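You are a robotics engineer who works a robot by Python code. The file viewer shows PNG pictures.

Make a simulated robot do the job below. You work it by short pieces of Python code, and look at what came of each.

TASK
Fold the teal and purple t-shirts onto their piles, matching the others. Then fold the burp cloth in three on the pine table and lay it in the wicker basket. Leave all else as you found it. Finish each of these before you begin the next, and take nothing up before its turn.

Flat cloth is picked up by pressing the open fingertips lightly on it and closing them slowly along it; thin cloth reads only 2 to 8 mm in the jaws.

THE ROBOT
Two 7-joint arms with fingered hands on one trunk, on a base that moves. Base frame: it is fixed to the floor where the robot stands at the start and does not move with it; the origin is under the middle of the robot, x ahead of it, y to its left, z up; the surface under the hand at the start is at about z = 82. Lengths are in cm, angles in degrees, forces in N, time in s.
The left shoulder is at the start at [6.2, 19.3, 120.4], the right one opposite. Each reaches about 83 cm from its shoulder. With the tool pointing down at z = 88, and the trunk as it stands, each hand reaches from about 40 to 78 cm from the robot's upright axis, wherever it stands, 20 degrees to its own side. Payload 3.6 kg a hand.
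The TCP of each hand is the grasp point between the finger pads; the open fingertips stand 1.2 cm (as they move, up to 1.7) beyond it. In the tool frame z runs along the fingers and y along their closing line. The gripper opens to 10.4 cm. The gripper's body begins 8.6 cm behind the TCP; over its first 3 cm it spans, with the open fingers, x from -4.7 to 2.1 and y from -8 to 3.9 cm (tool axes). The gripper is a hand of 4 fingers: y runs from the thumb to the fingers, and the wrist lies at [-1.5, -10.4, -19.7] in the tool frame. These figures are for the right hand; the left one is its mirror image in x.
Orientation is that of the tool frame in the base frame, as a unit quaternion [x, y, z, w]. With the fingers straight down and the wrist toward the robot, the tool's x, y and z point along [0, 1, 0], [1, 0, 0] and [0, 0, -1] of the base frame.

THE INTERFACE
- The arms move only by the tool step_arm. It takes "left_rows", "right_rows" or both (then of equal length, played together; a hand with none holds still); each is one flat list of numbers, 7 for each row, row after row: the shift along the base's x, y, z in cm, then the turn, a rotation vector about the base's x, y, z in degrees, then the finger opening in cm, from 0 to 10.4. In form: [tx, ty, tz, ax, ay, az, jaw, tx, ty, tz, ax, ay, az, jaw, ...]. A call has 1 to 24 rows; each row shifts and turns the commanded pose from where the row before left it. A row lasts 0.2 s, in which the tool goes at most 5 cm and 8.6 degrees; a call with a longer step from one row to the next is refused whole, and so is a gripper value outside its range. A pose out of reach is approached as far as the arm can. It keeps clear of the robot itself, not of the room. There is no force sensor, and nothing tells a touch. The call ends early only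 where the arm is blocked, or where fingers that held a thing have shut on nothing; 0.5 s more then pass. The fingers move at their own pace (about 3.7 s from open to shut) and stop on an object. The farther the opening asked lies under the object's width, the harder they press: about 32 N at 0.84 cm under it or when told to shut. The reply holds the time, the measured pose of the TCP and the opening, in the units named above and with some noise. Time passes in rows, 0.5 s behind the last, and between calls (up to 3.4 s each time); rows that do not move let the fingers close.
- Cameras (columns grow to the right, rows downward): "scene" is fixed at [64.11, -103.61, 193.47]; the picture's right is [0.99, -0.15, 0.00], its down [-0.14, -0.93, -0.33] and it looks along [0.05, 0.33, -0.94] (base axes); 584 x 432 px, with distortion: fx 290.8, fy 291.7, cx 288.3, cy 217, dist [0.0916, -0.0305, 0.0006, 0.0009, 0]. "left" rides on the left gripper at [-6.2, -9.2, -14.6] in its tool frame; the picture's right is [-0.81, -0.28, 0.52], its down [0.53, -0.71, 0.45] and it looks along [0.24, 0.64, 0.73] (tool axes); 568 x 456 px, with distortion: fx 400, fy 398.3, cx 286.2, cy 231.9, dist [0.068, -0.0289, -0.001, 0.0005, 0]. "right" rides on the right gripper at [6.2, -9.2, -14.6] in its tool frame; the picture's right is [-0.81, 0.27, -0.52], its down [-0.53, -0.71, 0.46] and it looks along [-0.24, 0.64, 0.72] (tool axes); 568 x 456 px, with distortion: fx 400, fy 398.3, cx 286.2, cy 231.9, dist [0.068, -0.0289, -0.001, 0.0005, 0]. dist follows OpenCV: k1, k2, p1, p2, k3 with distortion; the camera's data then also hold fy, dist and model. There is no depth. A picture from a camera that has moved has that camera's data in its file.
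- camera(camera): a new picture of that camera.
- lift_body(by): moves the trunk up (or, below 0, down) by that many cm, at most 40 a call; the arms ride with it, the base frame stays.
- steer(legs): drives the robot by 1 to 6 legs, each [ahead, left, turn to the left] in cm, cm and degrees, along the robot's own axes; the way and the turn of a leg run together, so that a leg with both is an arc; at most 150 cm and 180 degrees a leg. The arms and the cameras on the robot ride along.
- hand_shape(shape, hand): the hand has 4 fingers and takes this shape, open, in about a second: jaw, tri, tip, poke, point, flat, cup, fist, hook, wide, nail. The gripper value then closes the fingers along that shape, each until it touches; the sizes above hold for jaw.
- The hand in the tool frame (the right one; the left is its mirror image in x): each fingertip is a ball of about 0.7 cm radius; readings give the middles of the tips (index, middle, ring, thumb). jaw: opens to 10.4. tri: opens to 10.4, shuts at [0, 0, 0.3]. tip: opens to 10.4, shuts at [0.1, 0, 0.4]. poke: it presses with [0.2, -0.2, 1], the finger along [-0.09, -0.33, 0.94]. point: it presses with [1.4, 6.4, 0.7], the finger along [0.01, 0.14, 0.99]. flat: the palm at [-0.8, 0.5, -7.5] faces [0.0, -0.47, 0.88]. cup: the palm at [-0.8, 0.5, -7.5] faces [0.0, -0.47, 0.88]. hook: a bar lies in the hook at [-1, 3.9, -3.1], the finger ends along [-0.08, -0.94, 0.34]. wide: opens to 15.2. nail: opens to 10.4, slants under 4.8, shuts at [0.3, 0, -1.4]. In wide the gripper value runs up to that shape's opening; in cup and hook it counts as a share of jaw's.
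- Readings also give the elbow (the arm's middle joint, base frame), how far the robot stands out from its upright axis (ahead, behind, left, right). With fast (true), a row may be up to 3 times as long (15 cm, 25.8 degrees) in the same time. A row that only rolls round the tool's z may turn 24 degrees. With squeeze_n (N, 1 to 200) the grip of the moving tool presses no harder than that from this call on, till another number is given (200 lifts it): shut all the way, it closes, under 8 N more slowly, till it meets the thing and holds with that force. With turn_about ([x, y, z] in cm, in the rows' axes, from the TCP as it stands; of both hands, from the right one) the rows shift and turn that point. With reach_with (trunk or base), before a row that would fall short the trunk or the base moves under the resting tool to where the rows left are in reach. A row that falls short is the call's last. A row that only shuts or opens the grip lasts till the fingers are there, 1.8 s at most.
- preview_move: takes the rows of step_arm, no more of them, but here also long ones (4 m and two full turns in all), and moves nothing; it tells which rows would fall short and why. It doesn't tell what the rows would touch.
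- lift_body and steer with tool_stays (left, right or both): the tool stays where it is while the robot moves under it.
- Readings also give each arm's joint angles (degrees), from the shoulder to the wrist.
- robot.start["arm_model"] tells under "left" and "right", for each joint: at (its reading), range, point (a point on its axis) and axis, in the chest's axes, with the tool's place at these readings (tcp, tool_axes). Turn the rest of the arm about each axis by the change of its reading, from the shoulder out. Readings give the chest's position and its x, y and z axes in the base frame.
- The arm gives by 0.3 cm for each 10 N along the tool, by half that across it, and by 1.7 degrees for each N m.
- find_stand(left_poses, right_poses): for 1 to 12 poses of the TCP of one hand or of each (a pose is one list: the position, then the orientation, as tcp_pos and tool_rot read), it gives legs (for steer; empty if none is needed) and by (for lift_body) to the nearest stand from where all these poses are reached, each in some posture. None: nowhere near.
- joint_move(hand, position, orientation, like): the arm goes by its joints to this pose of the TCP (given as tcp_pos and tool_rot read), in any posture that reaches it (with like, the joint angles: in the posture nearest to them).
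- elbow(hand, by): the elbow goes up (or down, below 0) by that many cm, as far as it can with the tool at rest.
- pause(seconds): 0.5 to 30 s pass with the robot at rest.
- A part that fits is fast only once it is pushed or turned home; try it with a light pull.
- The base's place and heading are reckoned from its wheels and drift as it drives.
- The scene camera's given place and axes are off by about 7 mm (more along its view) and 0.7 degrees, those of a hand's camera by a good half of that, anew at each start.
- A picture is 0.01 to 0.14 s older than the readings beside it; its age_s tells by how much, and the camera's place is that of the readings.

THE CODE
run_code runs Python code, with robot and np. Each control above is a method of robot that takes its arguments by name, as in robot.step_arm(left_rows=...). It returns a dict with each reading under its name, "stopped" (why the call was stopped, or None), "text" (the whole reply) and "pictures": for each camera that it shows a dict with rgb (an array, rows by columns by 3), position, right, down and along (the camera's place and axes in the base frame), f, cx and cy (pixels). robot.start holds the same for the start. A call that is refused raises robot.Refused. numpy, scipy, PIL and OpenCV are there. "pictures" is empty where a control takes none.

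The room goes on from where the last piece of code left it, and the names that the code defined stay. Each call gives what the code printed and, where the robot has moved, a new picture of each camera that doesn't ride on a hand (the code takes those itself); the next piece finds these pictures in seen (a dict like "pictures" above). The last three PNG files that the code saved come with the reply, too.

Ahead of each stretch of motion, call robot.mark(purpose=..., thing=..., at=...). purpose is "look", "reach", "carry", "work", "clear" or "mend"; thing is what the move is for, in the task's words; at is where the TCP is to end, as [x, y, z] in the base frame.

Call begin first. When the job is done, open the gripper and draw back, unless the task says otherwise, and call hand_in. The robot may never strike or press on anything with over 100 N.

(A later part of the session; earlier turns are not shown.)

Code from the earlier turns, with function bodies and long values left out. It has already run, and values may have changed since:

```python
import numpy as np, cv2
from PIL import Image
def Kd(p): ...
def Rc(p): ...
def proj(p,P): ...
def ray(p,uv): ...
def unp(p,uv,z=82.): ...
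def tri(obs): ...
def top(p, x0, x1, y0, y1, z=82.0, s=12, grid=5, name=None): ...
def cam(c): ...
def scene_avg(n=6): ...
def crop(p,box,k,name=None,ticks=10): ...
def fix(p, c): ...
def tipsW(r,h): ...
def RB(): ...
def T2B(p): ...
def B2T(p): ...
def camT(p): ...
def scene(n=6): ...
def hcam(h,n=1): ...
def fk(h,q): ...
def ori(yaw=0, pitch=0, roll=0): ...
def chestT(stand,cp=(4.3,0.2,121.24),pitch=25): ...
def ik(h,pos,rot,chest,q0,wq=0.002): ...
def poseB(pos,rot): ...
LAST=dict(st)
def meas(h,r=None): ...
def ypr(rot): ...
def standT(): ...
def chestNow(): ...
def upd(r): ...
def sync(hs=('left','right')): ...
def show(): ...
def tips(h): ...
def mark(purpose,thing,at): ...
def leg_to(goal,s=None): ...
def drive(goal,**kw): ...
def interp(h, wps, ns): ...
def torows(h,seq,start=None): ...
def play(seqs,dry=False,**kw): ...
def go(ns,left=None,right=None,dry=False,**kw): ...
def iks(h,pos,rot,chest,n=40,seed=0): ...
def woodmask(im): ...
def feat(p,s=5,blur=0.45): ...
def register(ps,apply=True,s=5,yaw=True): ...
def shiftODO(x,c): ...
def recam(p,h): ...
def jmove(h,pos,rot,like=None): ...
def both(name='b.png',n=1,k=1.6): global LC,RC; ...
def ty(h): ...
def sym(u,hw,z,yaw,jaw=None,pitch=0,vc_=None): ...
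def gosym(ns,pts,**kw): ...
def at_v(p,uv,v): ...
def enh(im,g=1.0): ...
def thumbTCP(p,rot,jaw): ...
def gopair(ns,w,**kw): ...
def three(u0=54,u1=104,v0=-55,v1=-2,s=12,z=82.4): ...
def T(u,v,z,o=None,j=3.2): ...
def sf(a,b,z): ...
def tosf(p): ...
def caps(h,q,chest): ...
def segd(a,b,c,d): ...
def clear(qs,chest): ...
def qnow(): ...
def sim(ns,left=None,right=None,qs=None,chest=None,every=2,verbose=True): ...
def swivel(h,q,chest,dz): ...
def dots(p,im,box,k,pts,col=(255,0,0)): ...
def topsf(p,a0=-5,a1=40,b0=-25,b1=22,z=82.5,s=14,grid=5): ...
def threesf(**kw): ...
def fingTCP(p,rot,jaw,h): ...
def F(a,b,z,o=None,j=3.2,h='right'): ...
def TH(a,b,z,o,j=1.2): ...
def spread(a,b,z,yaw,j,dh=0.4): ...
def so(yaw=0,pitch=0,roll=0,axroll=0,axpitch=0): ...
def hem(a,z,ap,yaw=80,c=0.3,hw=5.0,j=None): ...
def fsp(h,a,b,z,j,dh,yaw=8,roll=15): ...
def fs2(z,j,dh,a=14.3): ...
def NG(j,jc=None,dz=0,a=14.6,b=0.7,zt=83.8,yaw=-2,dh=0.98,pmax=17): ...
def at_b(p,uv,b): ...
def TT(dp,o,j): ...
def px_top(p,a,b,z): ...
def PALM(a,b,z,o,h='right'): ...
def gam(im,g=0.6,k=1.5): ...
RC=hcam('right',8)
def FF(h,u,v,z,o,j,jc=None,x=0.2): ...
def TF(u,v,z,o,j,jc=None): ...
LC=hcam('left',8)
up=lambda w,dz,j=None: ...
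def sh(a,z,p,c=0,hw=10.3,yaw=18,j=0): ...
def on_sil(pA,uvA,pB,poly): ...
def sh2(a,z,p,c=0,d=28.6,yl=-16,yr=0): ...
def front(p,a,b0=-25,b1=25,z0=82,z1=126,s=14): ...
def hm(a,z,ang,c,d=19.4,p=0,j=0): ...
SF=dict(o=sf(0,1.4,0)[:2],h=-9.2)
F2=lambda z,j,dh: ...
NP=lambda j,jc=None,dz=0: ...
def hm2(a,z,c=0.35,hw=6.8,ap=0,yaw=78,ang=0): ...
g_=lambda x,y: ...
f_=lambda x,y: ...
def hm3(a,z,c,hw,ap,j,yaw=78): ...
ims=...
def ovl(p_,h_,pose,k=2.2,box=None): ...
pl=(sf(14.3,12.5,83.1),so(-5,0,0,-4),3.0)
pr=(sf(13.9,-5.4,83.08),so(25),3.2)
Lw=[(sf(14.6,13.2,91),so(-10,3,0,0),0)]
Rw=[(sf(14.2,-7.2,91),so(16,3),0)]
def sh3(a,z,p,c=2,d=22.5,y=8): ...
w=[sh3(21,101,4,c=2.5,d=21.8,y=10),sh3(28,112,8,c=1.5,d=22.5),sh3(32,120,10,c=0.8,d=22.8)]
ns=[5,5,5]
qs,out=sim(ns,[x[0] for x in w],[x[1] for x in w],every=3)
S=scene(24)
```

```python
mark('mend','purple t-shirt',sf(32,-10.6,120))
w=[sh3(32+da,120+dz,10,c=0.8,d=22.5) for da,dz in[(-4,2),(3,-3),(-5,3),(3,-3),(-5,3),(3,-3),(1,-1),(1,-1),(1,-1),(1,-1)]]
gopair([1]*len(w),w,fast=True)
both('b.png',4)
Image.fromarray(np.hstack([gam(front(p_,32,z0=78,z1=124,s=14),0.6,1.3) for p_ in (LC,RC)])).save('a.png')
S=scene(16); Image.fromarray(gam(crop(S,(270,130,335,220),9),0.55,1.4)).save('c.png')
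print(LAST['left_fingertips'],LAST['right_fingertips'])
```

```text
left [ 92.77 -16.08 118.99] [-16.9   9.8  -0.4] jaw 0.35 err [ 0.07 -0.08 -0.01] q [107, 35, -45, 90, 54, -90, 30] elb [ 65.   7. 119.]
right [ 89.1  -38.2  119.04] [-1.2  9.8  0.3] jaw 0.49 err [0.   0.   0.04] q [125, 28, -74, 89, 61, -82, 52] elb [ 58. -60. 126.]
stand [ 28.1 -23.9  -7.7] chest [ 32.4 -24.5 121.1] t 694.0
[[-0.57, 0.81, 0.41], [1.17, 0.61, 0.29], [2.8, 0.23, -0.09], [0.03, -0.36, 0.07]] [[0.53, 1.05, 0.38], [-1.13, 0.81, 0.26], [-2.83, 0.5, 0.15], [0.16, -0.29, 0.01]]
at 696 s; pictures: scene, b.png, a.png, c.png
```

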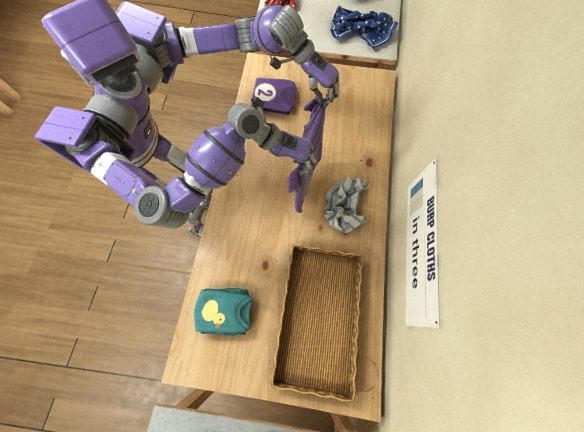

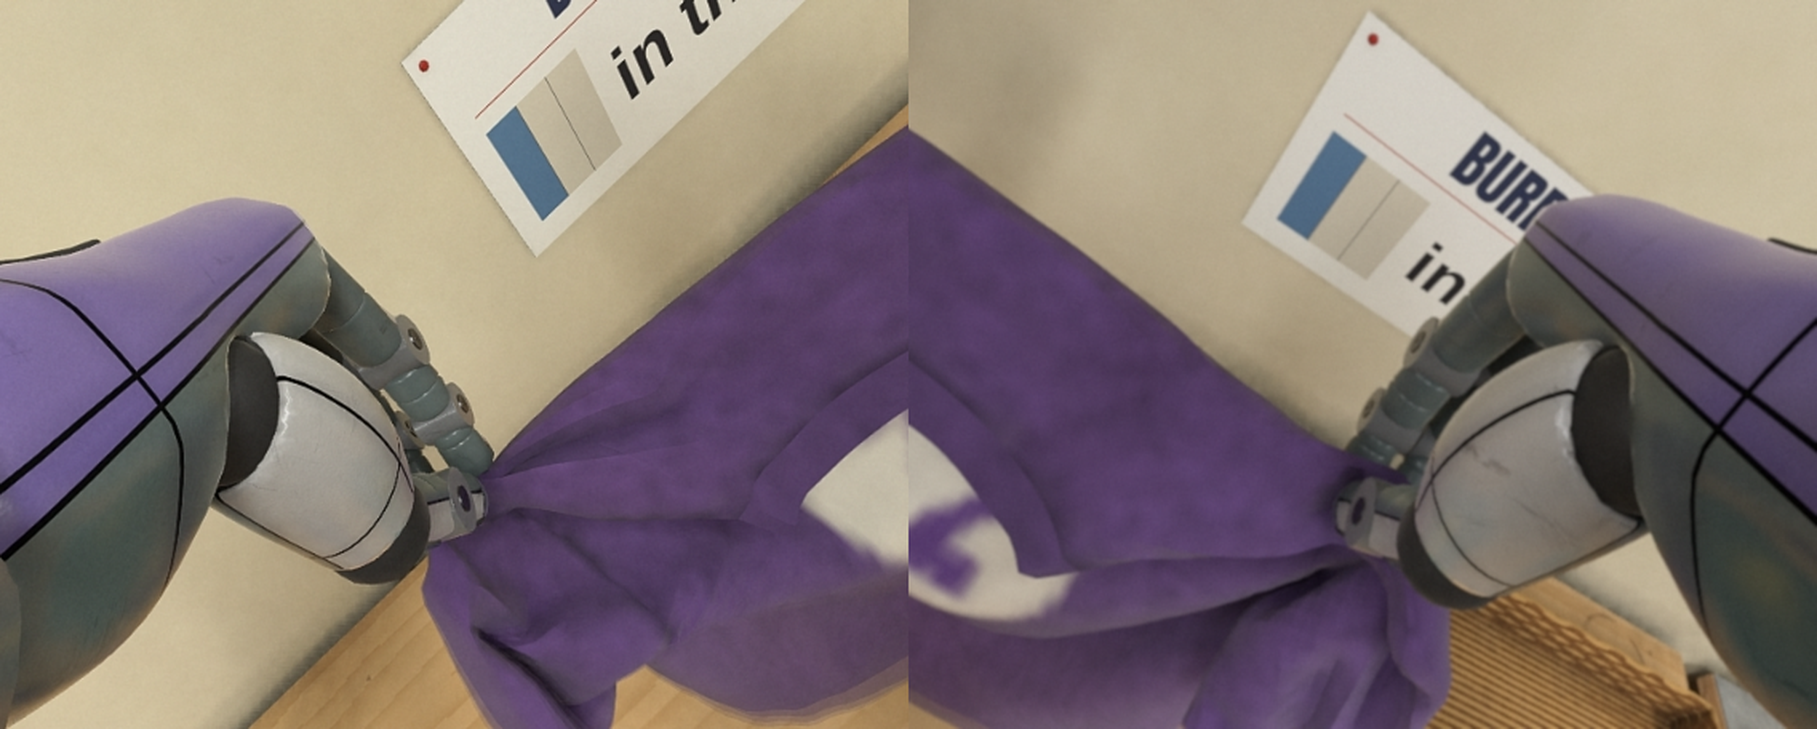

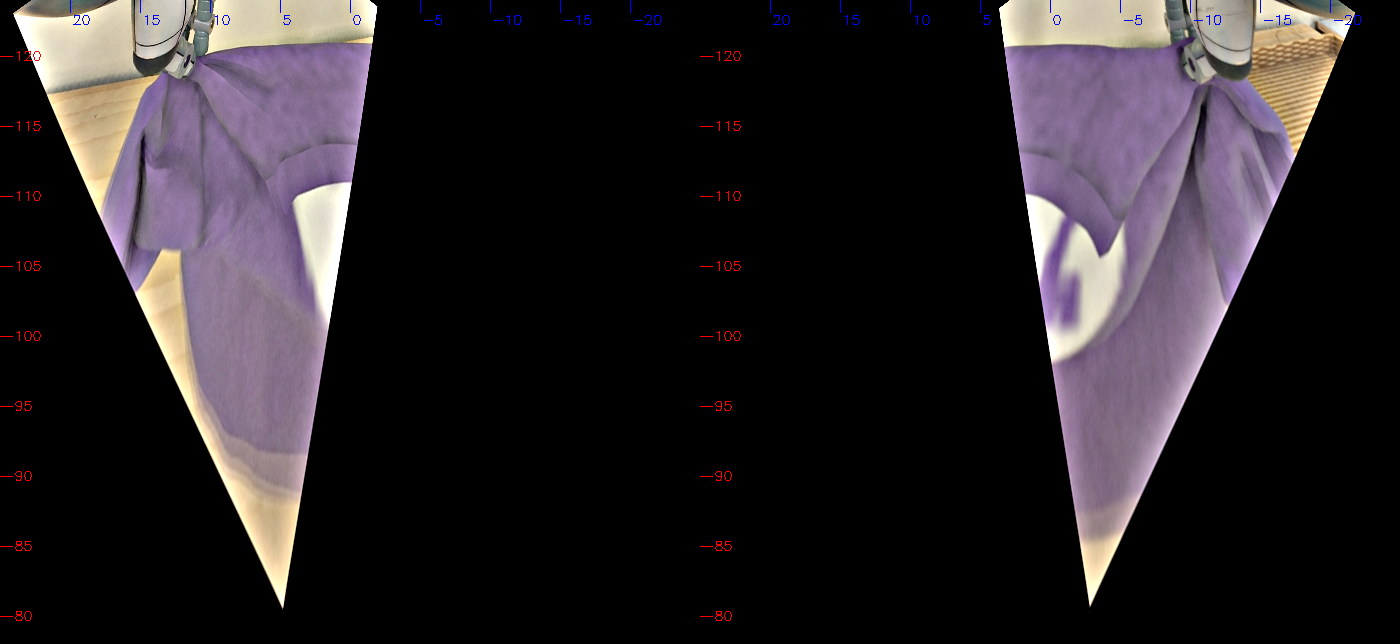

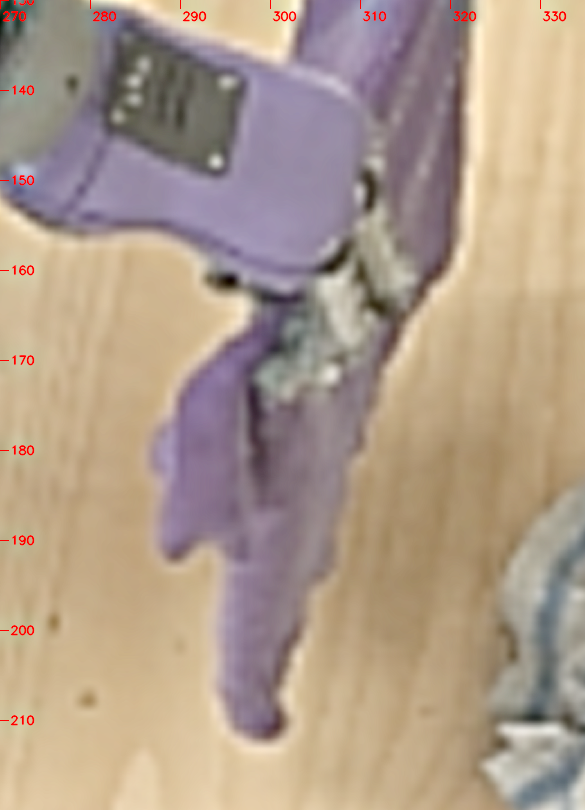

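```python
w=[sh3(35,114.5,10,c=0.6,d=22.7),sh3(31,108.5,7,c=0.6,d=22.7),sh3(23,101.5,2,c=0.6,d=22.7,y=10),sh3(12,95,-7,c=0.6,d=22.7,y=14)]
ns=[4,4,5,7]
qs,out=sim(ns,[x[0] for x in w],[x[1] for x in w],every=3)
assert max(o_[4] for o_ in out)<0.3 and min(o_[1] for o_ in out)>1
mark('mend','purple t-shirt',sf(7,-10.6,84))
gopair(ns,w); both('b.png',2); S=scene(8); Image.fromarray(gam(crop(S,(225,110,335,230),7),0.65,1.2)).save('c.png')
Image.fromarray(gam(np.array(Image.open('b.png')),0.65,1.2)).save('b.png')
```

```text
1:9.2 cam-cam e0.0 low112upper | 4:9.2 cam-cam e0.0 low110upper | 7:9.1 cam-cam e0.0 low107upper | 10:9.4 cam-cam e0.0 low105upper | 13:9.6 cam-cam e0.0 low104upper | 16:9.8 cam-cam e0.0 low103palm | 19:10.0 cam-cam e0.0 low101palm
{'left': [72, 59, -50, 134, 53, -85, 48], 'right': [102, 41, -86, 132, 51, -86, 77]}
left [ 71.98 -12.79  94.97] [-23.   -7.4  -0.6] jaw 0.35 err [ 0.03 -0.06 -0.03] q [70, 58, -48, 133, 53, -85, 47] elb [ 54.  18. 109.]
right [ 68.26 -35.15  95.01] [ 4.4 -7.2  0.2] jaw 0.49 err [-0.07 -0.01  0.01] q [101, 41, -85, 131, 50, -87, 77] elb [ 54. -65. 115.]
stand [ 28.1 -23.9  -7.7] chest [ 32.3 -24.5 121.3] t 700.4
at 701 s; pictures: scene, c.png, b.png
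```

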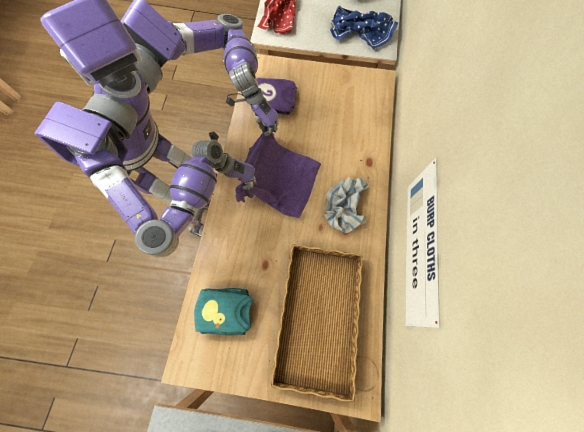

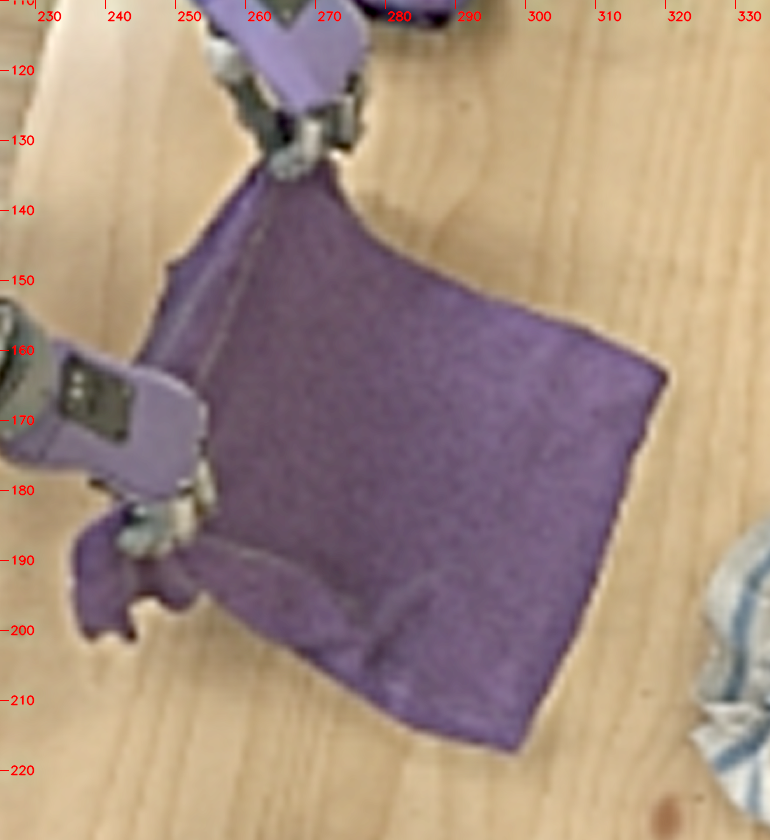

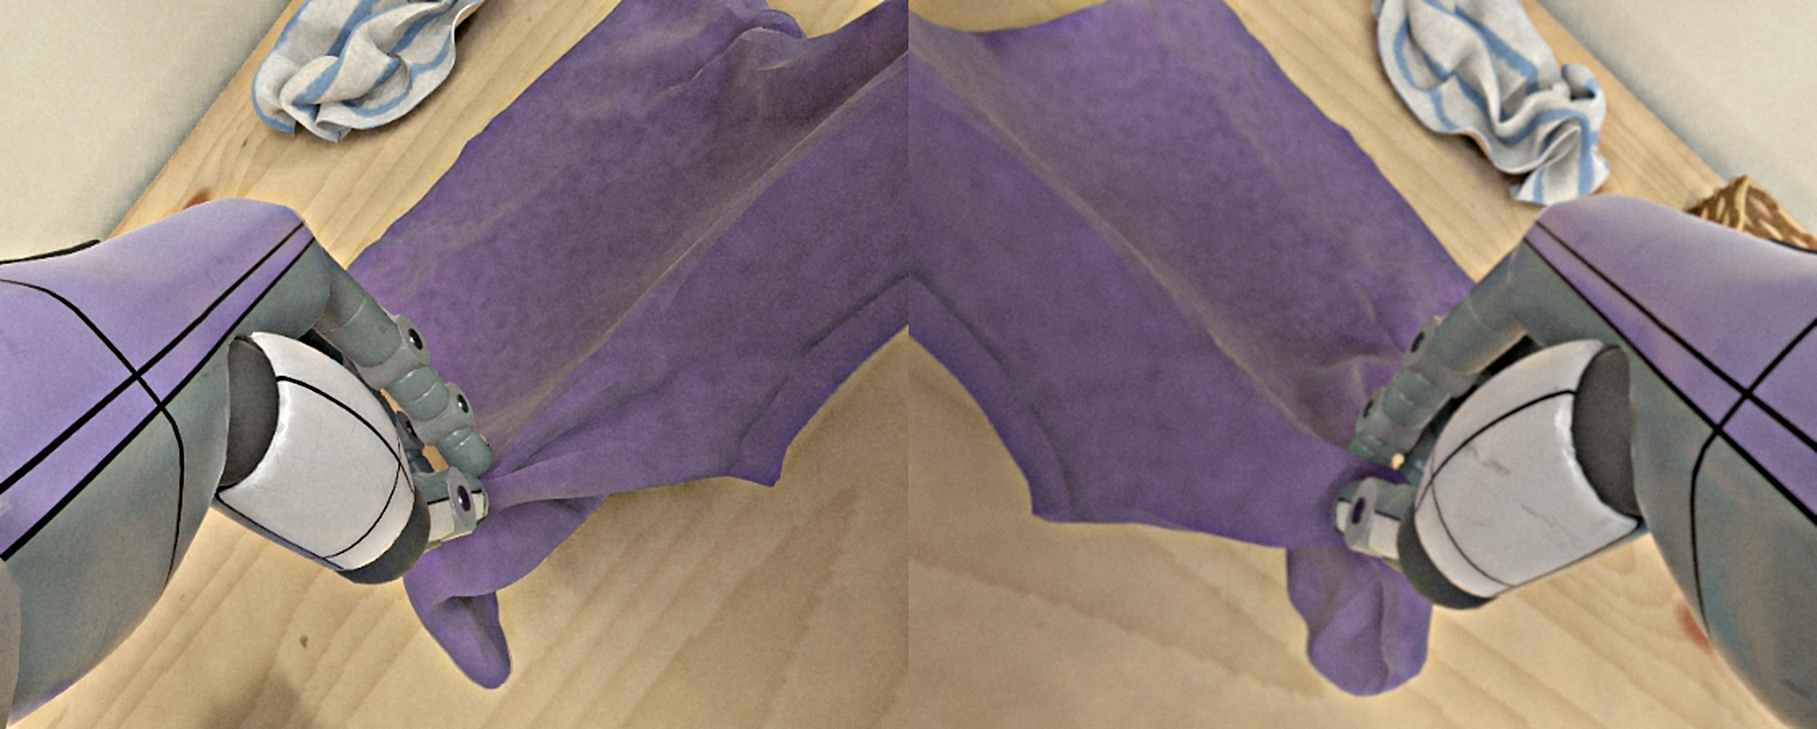

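```python
print('hem',[tosf(x_) for x_ in unp(S,np.array([[320.3,164],[298.8,217.3],[284,214],[293,152]]),82.4)])
X,e=tri([(S,np.array([237.5,201])),(RC,f_(1365,693))]); print('Rtip',tosf(X),round(X[2],1),e)
X,e=tri([(S,np.array([243.5,201.3])),(RC,f_(1415,675))]); print('Rtip2',tosf(X),round(X[2],1),e)
for nm,cam,px,h_ in(('L',LC,g_(495,688),'left'),('R',RC,f_(1365,693),'right')):
    for z_ in(84,86,88,90):
        X=unp(cam,np.array([px]),z_)[0]; print(nm,z_,tosf(X),round(np.linalg.norm(X-meas(h_)[0]),1))
X,e=tri([(S,np.array([249,147.8])),(LC,g_(777,486))]); print('neckL',tosf(X),round(X[2],1),e)
```

```text
hem [array([36.9, 12.2]), array([ 35.2, -13.8]), array([ 29.1, -14.3]), array([23.9, 14.1])]
Rtip [ 10.4 -16.7] 87.4 [array([-0.8,  0.2]), array([-0.1, -5.9])]
Rtip2 [ 12.4 -17. ] 88.6 [array([-2.8,  0.8]), array([ -0.9, -21.2])]
L 84 [10.2 18.4] 12.9
L 86 [ 9.7 17.6] 10.9
L 88 [ 9.2 16.8] 9.0
L 90 [ 8.7 16. ] 7.3
R 84 [ 11.2 -18.5] 13.5
R 86 [ 10.6 -17.5] 11.4
R 88 [ 10.  -16.6] 9.3
R 90 [  9.4 -15.7] 7.5
neckL [7.6 5.5] 90.5 [array([-0.3,  0.1]), array([-2.7, -0.4])]
at 701 s; pictures: none, as the robot has not moved
```

```python
def sh4(a,z,p,c,d,y,da=0.6): 
    return (sf(a+da,c+d/2,z),so(-y,p,0),0),(sf(a-da,c-d/2,z),so(y,p,0),0)
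w=[sh4(7.8,91.3,-12,0.2,22.7,16,0.3),sh4(6.0,87.6,-13,-0.1,20.6,16,0.5),sh4(5.5,84.8,-8,-0.3,20.0,16),sh4(5.2,84.0,-5,-0.4,23.0,16)]
ns=[4,4,3,4]
qs,out=sim(ns,[x[0] for x in w],[x[1] for x in w],every=2)
assert max(o_[4] for o_ in out)<0.3 and min(o_[1] for o_ in out)>1
mark('mend','purple t-shirt',w[-1][1][0])
gopair(ns,w); both('b.png',2); S=scene(8); Image.fromarray(gam(crop(S,(215,110,335,230),7),0.65,1.2)).save('c.png')
Image.fromarray(gam(np.array(Image.open('b.png')),0.65,1.2)).save('b.png')
```

```text
0:10.1 cam-cam e0.0 low100palm | 2:10.0 cam-cam e0.0 low98palm | 4:9.5 cam-cam e0.0 low96palm | 6:8.1 cam-cam e0.0 low94palm | 8:7.6 cam-cam e0.0 low92palm | 10:7.9 cam-cam e0.0 low90palm | 12:9.0 cam-cam e0.0 low90palm | 14:11.4 cam-cam e0.0 low90palm
{'left': [51, 63, -58, 138, 27, -70, 54], 'right': [86, 44, -100, 138, 22, -83, 85]}
left [ 65.76 -12.66  84.07] [-24.9  -5.1  -0.5] jaw 0.35 err [ 0.06 -0.07  0.07] q [51, 63, -58, 138, 28, -70, 54] elb [ 49.  20. 106.]
right [ 60.73 -35.07  84.12] [ 6.9 -5.5  0.1] jaw 0.49 err [-0.1   0.02  0.12] q [86, 44, -100, 138, 22, -83, 86] elb [ 50. -66. 108.]
stand [ 28.1 -23.9  -7.7] chest [ 32.3 -24.5 121.3] t 704.9
Traceback (most recent call last):
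  File "code237", line 9, in <module>
    gopair(ns,w); both('b.png',2); S=scene(8); Image.fromarray(gam(crop(S,(215,110,335,230),7),0.65,1.2)).save('c.png')
                  ~~~~^^^^^^^^^^^
  File "code12", line 5, in both
    LC=hcam('left',n); RC=hcam('right',n)
  File "code6", line 15, in hcam
    ps=[cam(h) for i in range(n)]
        ~~~^^^
TypeError: 'dict' object is not callable
at 705 s; pictures: scene
```

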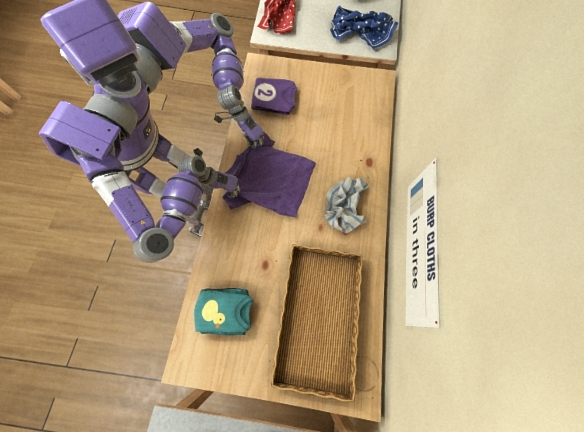

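```python
def cam(c): return robot.camera(camera=c)['pictures'][c]
both('b.png',2); S=scene(8); Image.fromarray(gam(crop(S,(210,110,335,230),7),0.65,1.2)).save('c.png')
Image.fromarray(gam(np.array(Image.open('b.png')),0.65,1.2)).save('b.png')
```

```text
at 705 s; pictures: c.png, b.png
```

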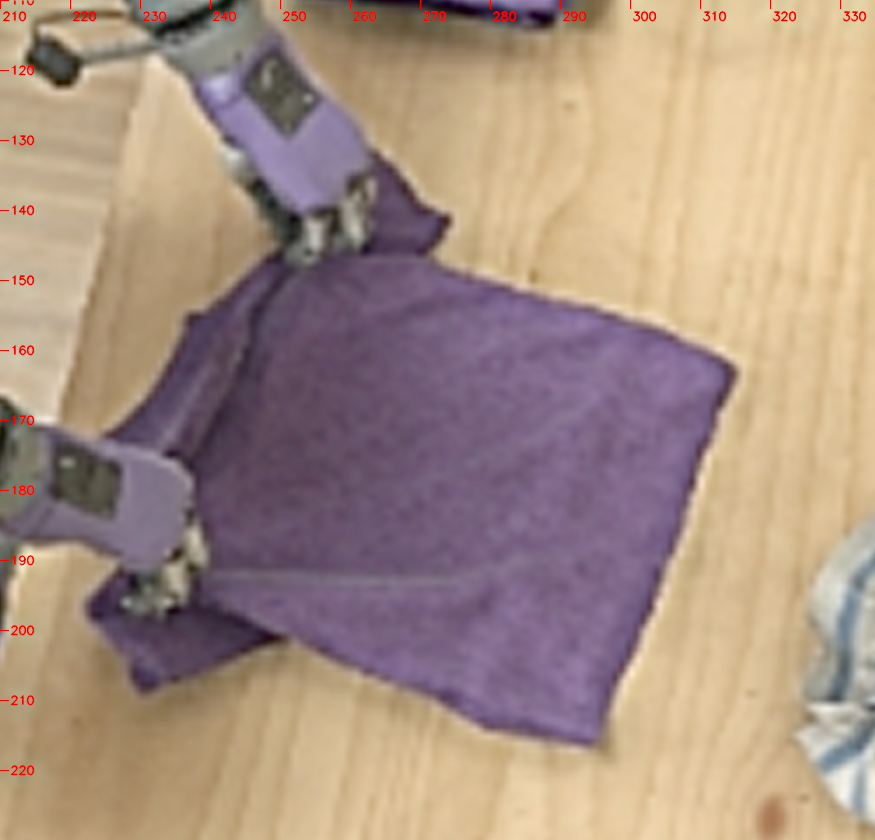

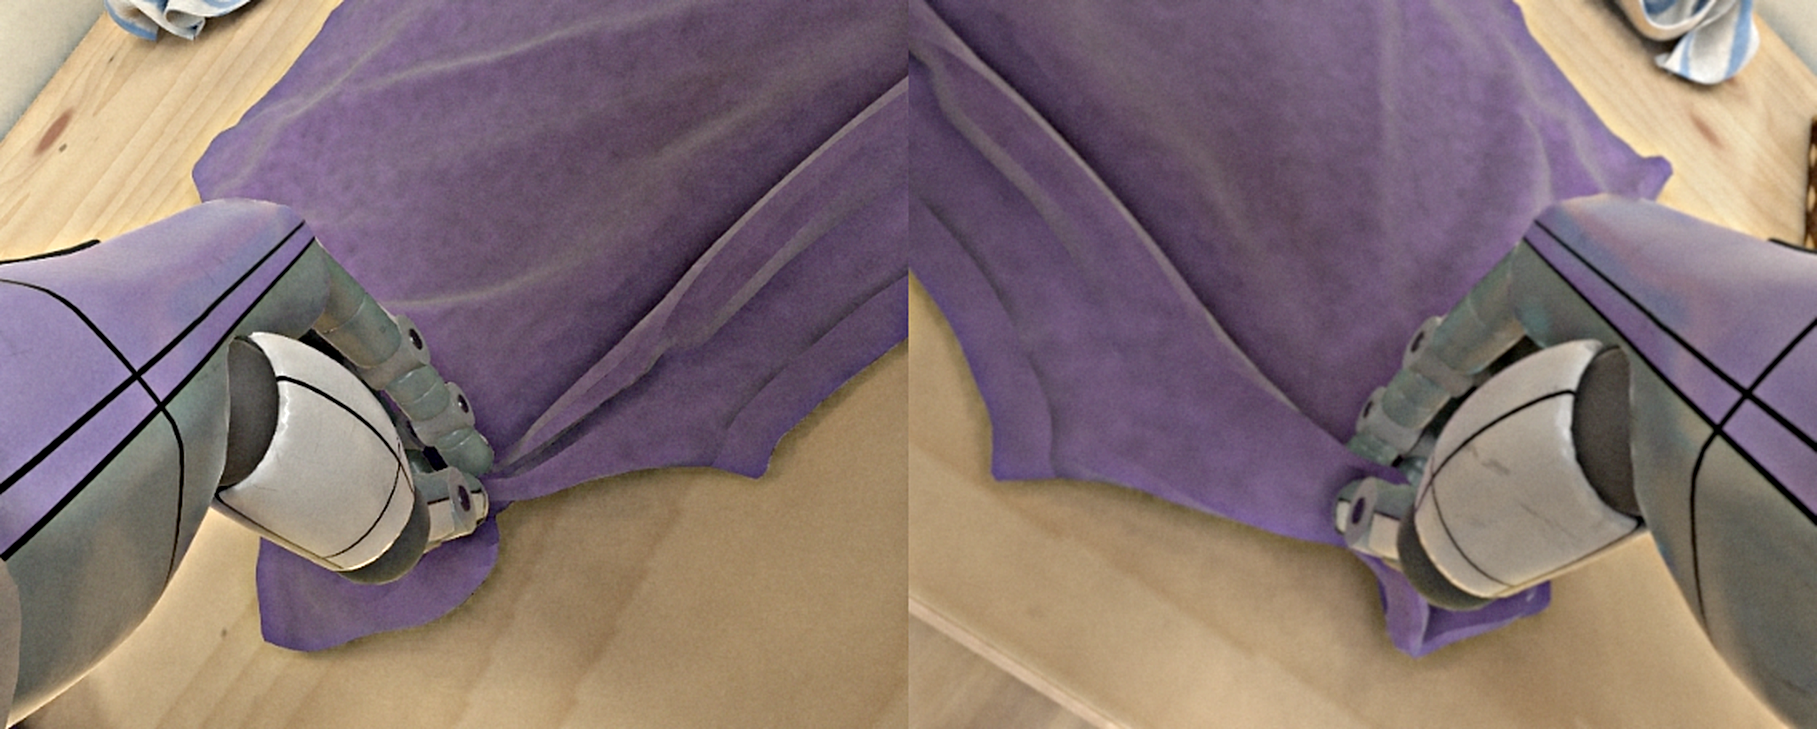

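```python
def sh5(a,z,p,j,c=-0.4,d=23.0,y=16,da=0.6):
    l_,r_=sh4(a,z,p,c,d,y,da); return (l_[0],l_[1],j),(r_[0],r_[1],j)
w=[sh5(5.2,83.4,0,0.3),sh5(4.6,83.3,0,3.4,d=23.6),sh5(4.8,87,0,3.6,d=24),((sf(9,17,95),so(-40,0,0),3.2),(sf(9,-15,95),so(40,0,0),3.2))]
ns=[2,6,3,5]
qs,out=sim(ns,[x[0] for x in w],[x[1] for x in w],every=2)
assert max(o_[4] for o_ in out)<0.3 and min(o_[1] for o_ in out)>1
mark('clear','purple t-shirt',w[-1][1][0])
gopair(ns,w); both('b.png',3); S=scene(8)
Image.fromarray(gam(np.array(Image.open('b.png')),0.65,1.2)).save('b.png')
ims=[gam(topsf(p_,-6,40,-23,23,z=82.6,s=13),0.65,1.2) for p_ in (LC,RC,S)]
Image.fromarray(np.hstack(ims)).save('t.png')
```

```text
1:12.1 cam-cam e0.0 low89palm | 3:12.2 cam-cam e0.0 low89palm | 5:12.5 cam-cam e0.0 low89palm | 7:12.7 cam-cam e0.0 low89palm | 9:13.0 cam-cam e0.0 low91palm | 11:15.3 cam-cam e0.8 low94palm | 13:21.0 fing-fing e0.6 low97palm | 15:24.7 fing-fing e0.0 low100palm
{'left': [62, 83, -47, 134, 73, -50, 10], 'right': [122, 60, -112, 141, 49, -53, 57]}
Traceback (most recent call last):
  File "code240", line 7, in <module>
    assert max(o_[4] for o_ in out)<0.3 and min(o_[1] for o_ in out)>1
           ^^^^^^^^^^^^^^^^^^^^^^^^^^^^^^^^^^^^^^^^^^^^^^^^^^^^^^^^^^^
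AssertionError
at 705 s; pictures: none, as the robot has not moved
```

```python
w=[sh5(5.2,83.4,0,0.3),sh5(4.6,83.3,-1,3.4,d=23.6),sh5(5.6,87,-5,3.6,d=24),((sf(10,17,95),so(-40,-4,0),3.2),(sf(10,-15,95),so(40,-4,0),3.2))]
ns=[2,6,3,5]
qs,out=sim(ns,[x[0] for x in w],[x[1] for x in w],every=2)
assert max(o_[4] for o_ in out)<0.3 and min(o_[1] for o_ in out)>1
mark('clear','purple t-shirt',w[-1][1][0])
gopair(ns,w); both('b.png',3); S=scene(8)
Image.fromarray(gam(np.array(Image.open('b.png')),0.65,1.2)).save('b.png')
ims=[gam(topsf(p_,-6,40,-23,23,z=82.6,s=13),0.65,1.2) for p_ in (LC,RC,S)]
Image.fromarray(np.hstack(ims)).save('t.png')
```

```text
1:12.1 cam-cam e0.0 low89palm | 3:12.2 cam-cam e0.0 low89palm | 5:12.4 cam-cam e0.0 low89palm | 7:12.6 cam-cam e0.0 low89palm | 9:12.4 cam-cam e0.0 low91palm | 11:14.7 cam-cam e0.0 low94palm | 13:20.5 fing-fing e0.0 low97palm | 15:24.0 fing-fing e0.0 low101palm
{'left': [66, 77, -47, 131, 74, -59, 9], 'right': [105, 58, -91, 137, 57, -63, 46]}
left [70.88 -7.48 95.06] [-49.2  -4.1  -0.6] jaw 3.25 err [ 0.1  -0.05  0.06] q [67, 77, -48, 130, 75, -59, 9] elb [ 48.  23. 115.]
right [ 65.71 -39.02  95.14] [30.6 -4.1 -0. ] jaw 3.37 err [ 0.04 -0.    0.14] q [106, 58, -92, 137, 57, -63, 46] elb [ 47. -71. 117.]
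stand [ 28.1 -23.9  -7.7] chest [ 32.3 -24.5 121.2] t 708.7
at 709 s; pictures: scene, b.png, t.png
```

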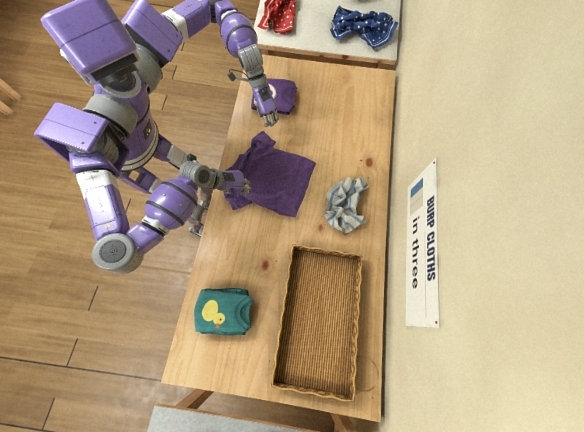

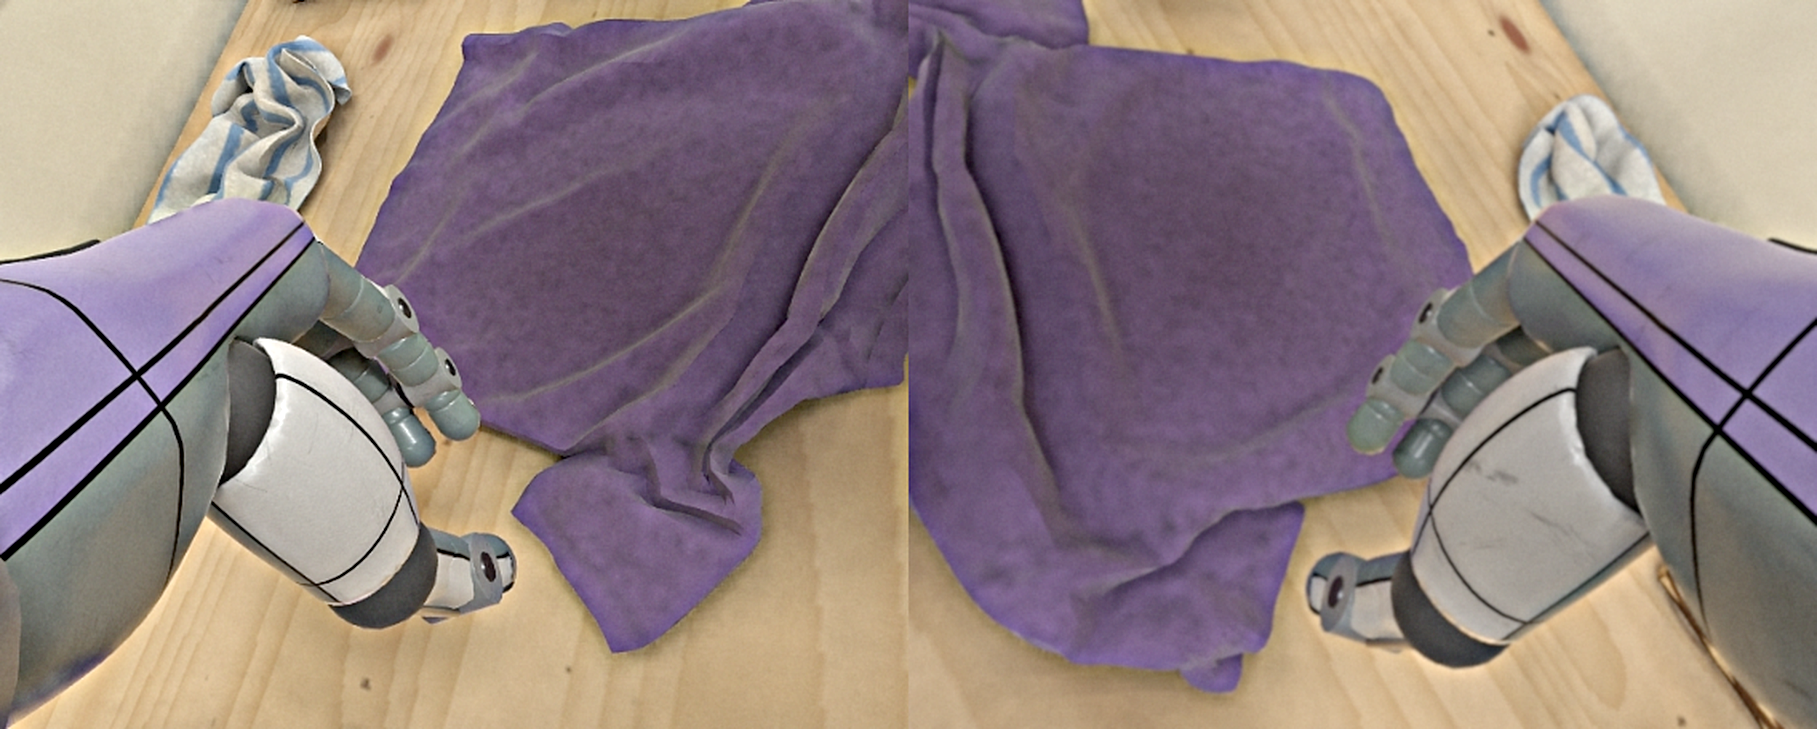

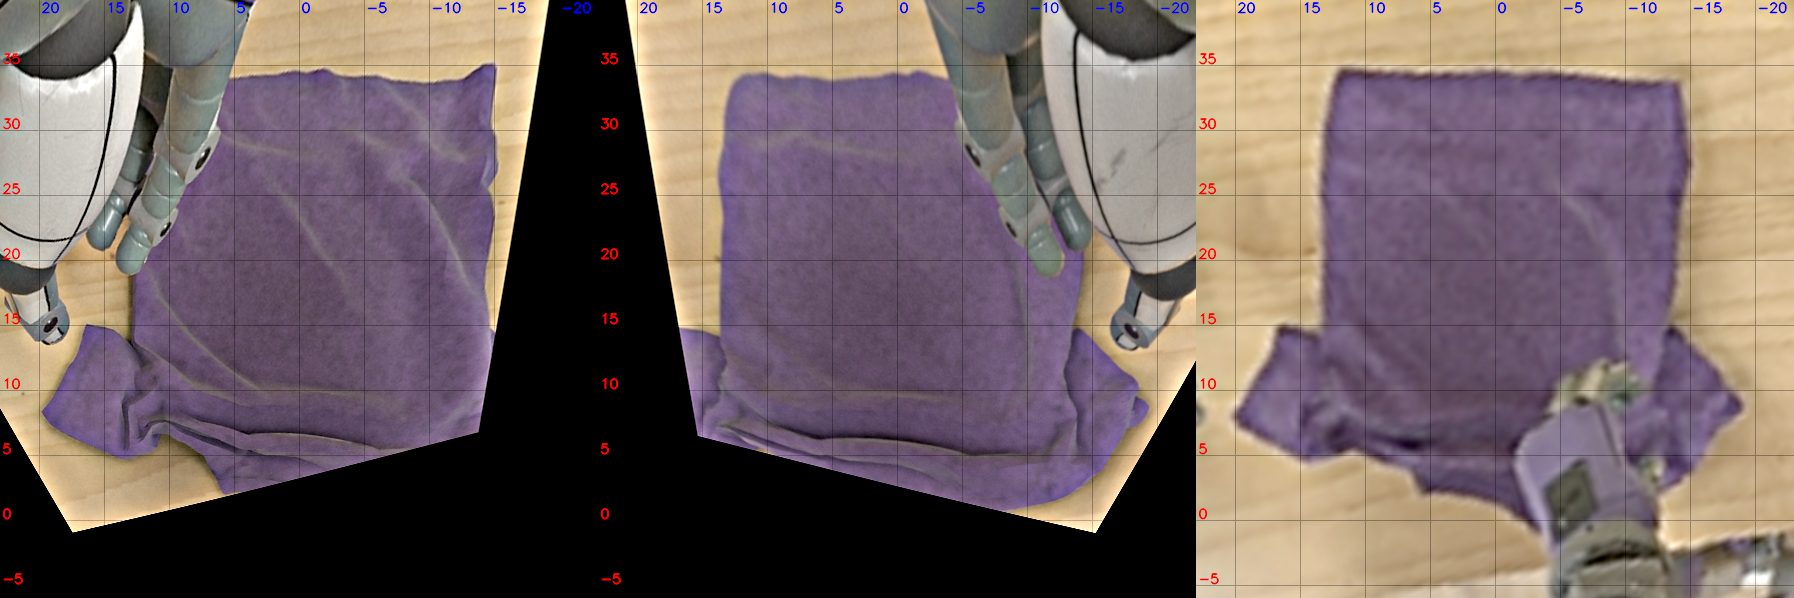

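```python
p1=fsp('left',2.9,3.7,82.75,3.2,0.8,yaw=14,roll=0); p2=fsp('left',0.5,3.3,82.75,3.2,0.8,yaw=8,roll=0)
r1=(sf(29.5,1.6,83.15),so(10),3.2); r2=(sf(32.6,1.6,83.15),so(10),3.2)
Lw=[(p1[0]+[1.5,0.5,5],p1[1],3.2),up(p1,1.5),p1,p2,(p2[0]+[1,0.3,3.5],p2[1],3.2)]
Rw=[(sf(26,-1,89),so(15),3.2),up(r1,1.5),r1,r2,up(r2,3.5)]
ns=[7,3,2,6,3]
qs,out=sim(ns,Lw,Rw,every=2)
assert max(o_[4] for o_ in out)<0.3 and min(o_[1] for o_ in out)>1
mark('work','purple t-shirt',r2[0])
go(ns,Lw,Rw); both('b.png',3); S=scene(8)
Image.fromarray(gam(np.array(Image.open('b.png')),0.65,1.2)).save('b.png')
ims=[gam(topsf(p_,-6,40,-23,23,z=82.6,s=13),0.65,1.2) for p_ in (LC,RC,S)]
Image.fromarray(np.hstack(ims)).save('t.png')
```

```text
0:19.2 fing-fing e0.0 low100palm | 2:12.0 palm-cam e0.0 low98palm | 4:6.3 fing-cam e0.8 low96palm | 6:7.2 fing-cam e0.8 low94palm | 8:10.3 fing-cam e0.5 low92palm | 10:11.3 fing-cam e0.0 low89palm | 12:11.6 fing-cam e0.0 low89palm | 14:13.7 fing-cam e0.0 low89palm | 16:15.6 fing-cam e0.5 low89palm | 18:15.7 palm-fore e0.8 low89palm | 20:14.4 fing-cam e1.8 low90upper
{'left': [45, 34, -54, 144, 19, -109, 58], 'right': [99, 7, -91, 68, 43, -61, 64]}
Traceback (most recent call last):
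  File "code242", line 8, in <module>
    assert max(o_[4] for o_ in out)<0.3 and min(o_[1] for o_ in out)>1
           ^^^^^^^^^^^^^^^^^^^^^^^^^^^^^^^^^^^^^^^^^^^^^^^^^^^^^^^^^^^
AssertionError
at 709 s; pictures: none, as the robot has not moved
```

```python
for yw in(-10,5,14,30,50):
    row=[]
    for dh in(0.8,1.5,2.4):
        ps=fsp('left',0.5,3.3,82.75,3.2,dh,yaw=yw,roll=0)
        q_,e_,_=ik('left',ps[0]+[1,0,3],ps[1],chestNow(),qnow()['left']); row.append((dh,round(e_,1),np.round(q_).astype(int).tolist()))
    print(yw,row)
```

```text
-10 [(0.8, np.float64(0.6), [63, 36, -76, 144, 21, -115, 93]), (1.5, np.float64(0.0), [59, 35, -65, 142, 30, -115, 87]), (2.4, np.float64(0.0), [63, 37, -63, 137, 46, -112, 88])]
5 [(0.8, np.float64(1.4), [51, 36, -62, 144, 19, -109, 67]), (1.5, np.float64(0.0), [58, 39, -63, 143, 32, -108, 72]), (2.4, np.float64(0.0), [66, 39, -65, 137, 48, -107, 74])]
14 [(0.8, np.float64(1.6), [50, 40, -60, 144, 23, -102, 59]), (1.5, np.float64(0.0), [59, 41, -64, 144, 35, -103, 64]), (2.4, np.float64(0.0), [67, 40, -66, 137, 49, -104, 66])]
30 [(0.8, np.float64(1.5), [51, 47, -57, 144, 32, -90, 43]), (1.5, np.float64(0.0), [61, 46, -65, 143, 40, -95, 49]), (2.4, np.float64(0.0), [69, 41, -68, 137, 52, -100, 51])]
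50 [(0.8, np.float64(0.4), [56, 55, -60, 144, 43, -76, 25]), (1.5, np.float64(0.0), [65, 50, -66, 141, 48, -86, 29]), (2.4, np.float64(0.0), [72, 43, -70, 136, 55, -96, 32])]
at 709 s; pictures: none, as the robot has not moved
```

```python
p1=fsp('left',2.9,3.7,82.75,3.2,1.9,yaw=16,roll=0); p2=fsp('left',1.0,3.4,82.75,3.2,1.9,yaw=12,roll=0)
r1=(sf(29.3,1.6,83.15),so(10),3.2); r2=(sf(32.9,1.6,83.15),so(10),3.2)
Lw=[(p1[0]+[2.0,0.7,5],p1[1],3.2),up(p1,1.5),p1,p2,(p2[0]+[1.8,0.8,3.5],p2[1],3.2)]
Rw=[(sf(26,-1,89),so(15),3.2),up(r1,1.5),r1,r2,up(r2,3.5)]
ns=[7,3,2,6,3]
qs,out=sim(ns,Lw,Rw,every=2)
assert max(o_[4] for o_ in out)<0.3 and min(o_[1] for o_ in out)>1
mark('work','purple t-shirt',r2[0])
go(ns,Lw,Rw); both('b.png',3); S=scene(8)
Image.fromarray(gam(np.array(Image.open('b.png')),0.65,1.2)).save('b.png')
ims=[gam(topsf(p_,-6,40,-23,23,z=82.6,s=13),0.65,1.2) for p_ in (LC,RC,S)]
Image.fromarray(np.hstack(ims)).save('t.png')
```

```text
0:19.1 fing-fing e0.0 low100palm | 2:11.8 palm-cam e0.0 low98palm | 4:5.3 palm-cam e0.0 low96palm | 6:4.9 palm-cam e0.0 low94palm | 8:8.8 palm-cam e0.0 low92palm | 10:9.8 palm-cam e0.0 low89palm | 12:10.2 palm-cam e0.0 low89palm | 14:12.4 fing-cam e0.0 low89palm | 16:13.3 palm-fore e0.0 low89palm | 18:13.5 palm-fore e0.0 low89palm | 20:13.1 fing-cam e0.0 low92palm
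{'left': [66, 43, -65, 140, 44, -102, 67], 'right': [99, 7, -91, 66, 43, -61, 63]}
left [ 59.4  -19.    87.59] [-21.1 -23.   -0.3] jaw 3.28 err [ 0.09 -0.07  0.09] q [67, 43, -66, 139, 45, -101, 67] elb [ 56.  11. 103.]
right [ 90.89 -26.32  86.73] [ 0.6 -0.3 -0. ] jaw 3.31 err [-0.03 -0.02  0.08] q [99, 7, -91, 66, 44, -61, 63] elb [ 61. -49. 112.]
stand [ 28.1 -23.9  -7.7] chest [ 32.3 -24.5 121.3] t 713.4
at 713 s; pictures: scene, b.png, t.png
```

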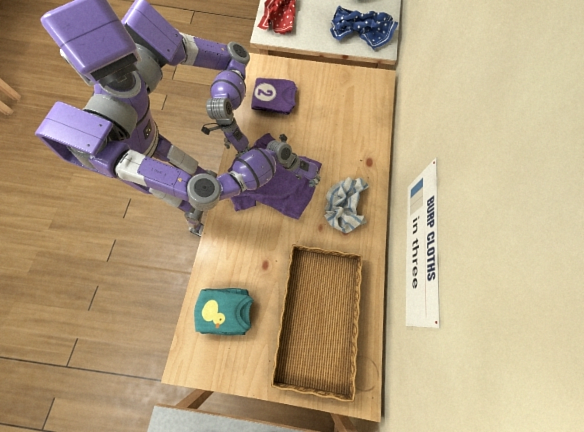

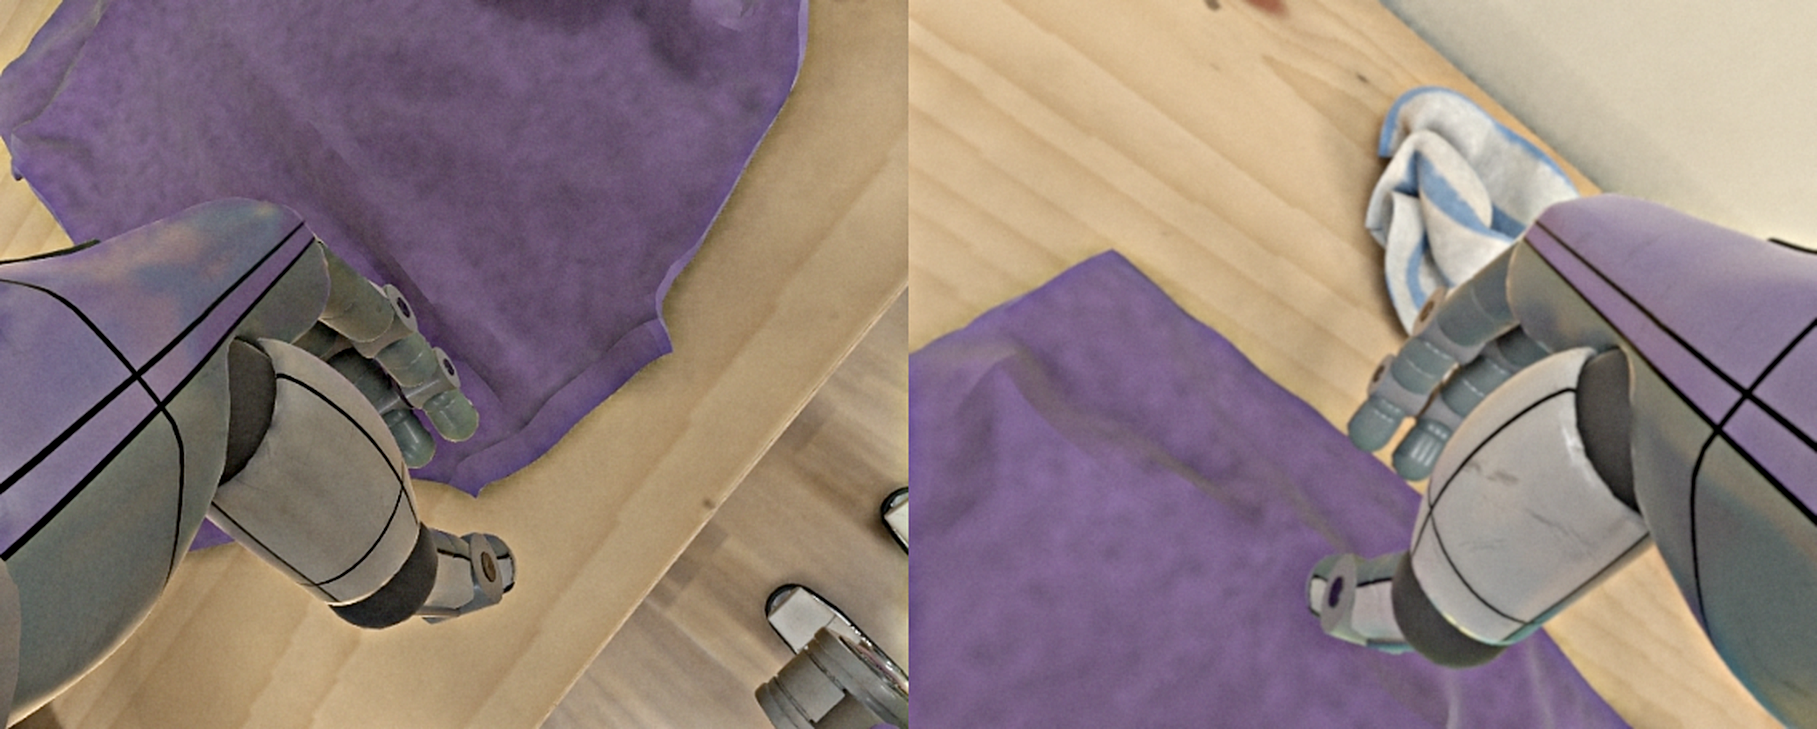

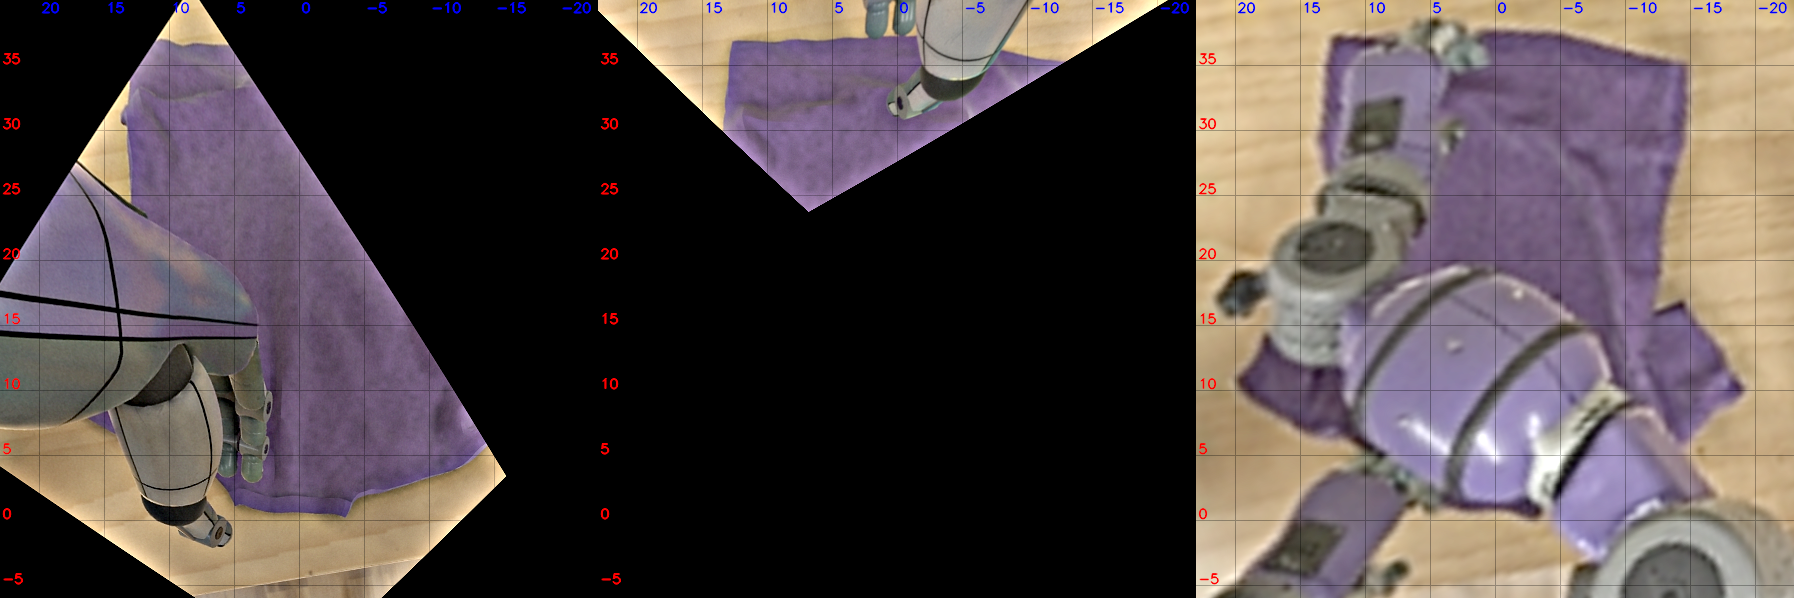

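```python
SF['o']=sf(0.6,0.6,0)[:2]; SF['h']=-9.2-2.3
print(SF,[tosf(x_) for x_ in unp(RC,np.array([f_(1113,251),f_(965,328)]),82.4)],[tosf(x_) for x_ in unp(LC,np.array([g_(476,497),g_(672,351)]),82.4)])
pl=(sf(11.6,17.3,83.05),so(-27),3.2); pr=(sf(32.0,12.5,83.05),so(8,0,0,0),3.6)
Lw=[(sf(6,12,89),so(-24,-12),3.2),up(pl,3.6)]
Rw=[(sf(32,8,87),so(9),3.4),up(pr,1.8)]
ns=[5,5]
qs,out=sim(ns+[3],Lw+[pl],Rw+[pr],every=2)
assert max(o_[4] for o_ in out)<0.2 and min(o_[1] for o_ in out)>1
mark('reach','purple t-shirt',pl[0])
go(ns,Lw,Rw); both('b.png',3); S=scene(8)
Image.fromarray(np.hstack([ovl(LC,'left',pl,box=(150,130,568,456)),ovl(RC,'right',pr,box=(0,130,418,456))])).save('a.png')
ims=[gam(topsf(p_,-3,40,-21,23,z=82.6,s=14),0.65,1.2) for p_ in (LC,RC,S)]
Image.fromarray(np.hstack(ims)).save('t.png')
```

```text
{'o': array([ 58.88305281, -22.11727166]), 'h': -11.5} [array([35.8, 13.5]), array([30.4, 13.9])] [array([0.4, 4.4]), array([-0.2, -4.1])]
0:11.8 fing-cam e0.0 low92palm | 2:9.5 fing-cam e0.0 low92palm | 4:7.7 fing-cam e0.0 low92palm | 6:5.6 fing-cam e0.0 low92palm | 8:4.2 fing-cam e0.0 low91palm | 10:4.4 fing-cam e0.0 low90palm | 12:5.4 fing-cam e0.0 low88palm
{'left': [57, 71, -60, 120, 47, -42, 25], 'right': [94, -23, -91, 22, 44, -51, 58]}
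left [73.8  -7.5  86.73] [-38.4  -0.3  -0.2] jaw 3.28 err [ 0.1  -0.02  0.08] q [59, 72, -56, 124, 53, -47, 24] elb [ 48.  22. 112.]
right [ 92.71 -16.19  84.93] [-3.8 -0.1  0.3] jaw 3.67 err [-0.03  0.06  0.08] q [96, -20, -89, 30, 42, -56, 60] elb [ 60. -34. 111.]
stand [ 28.1 -23.9  -7.7] chest [ 32.3 -24.5 121.3] t 715.8
at 716 s; pictures: scene, b.png, a.png, t.png
```

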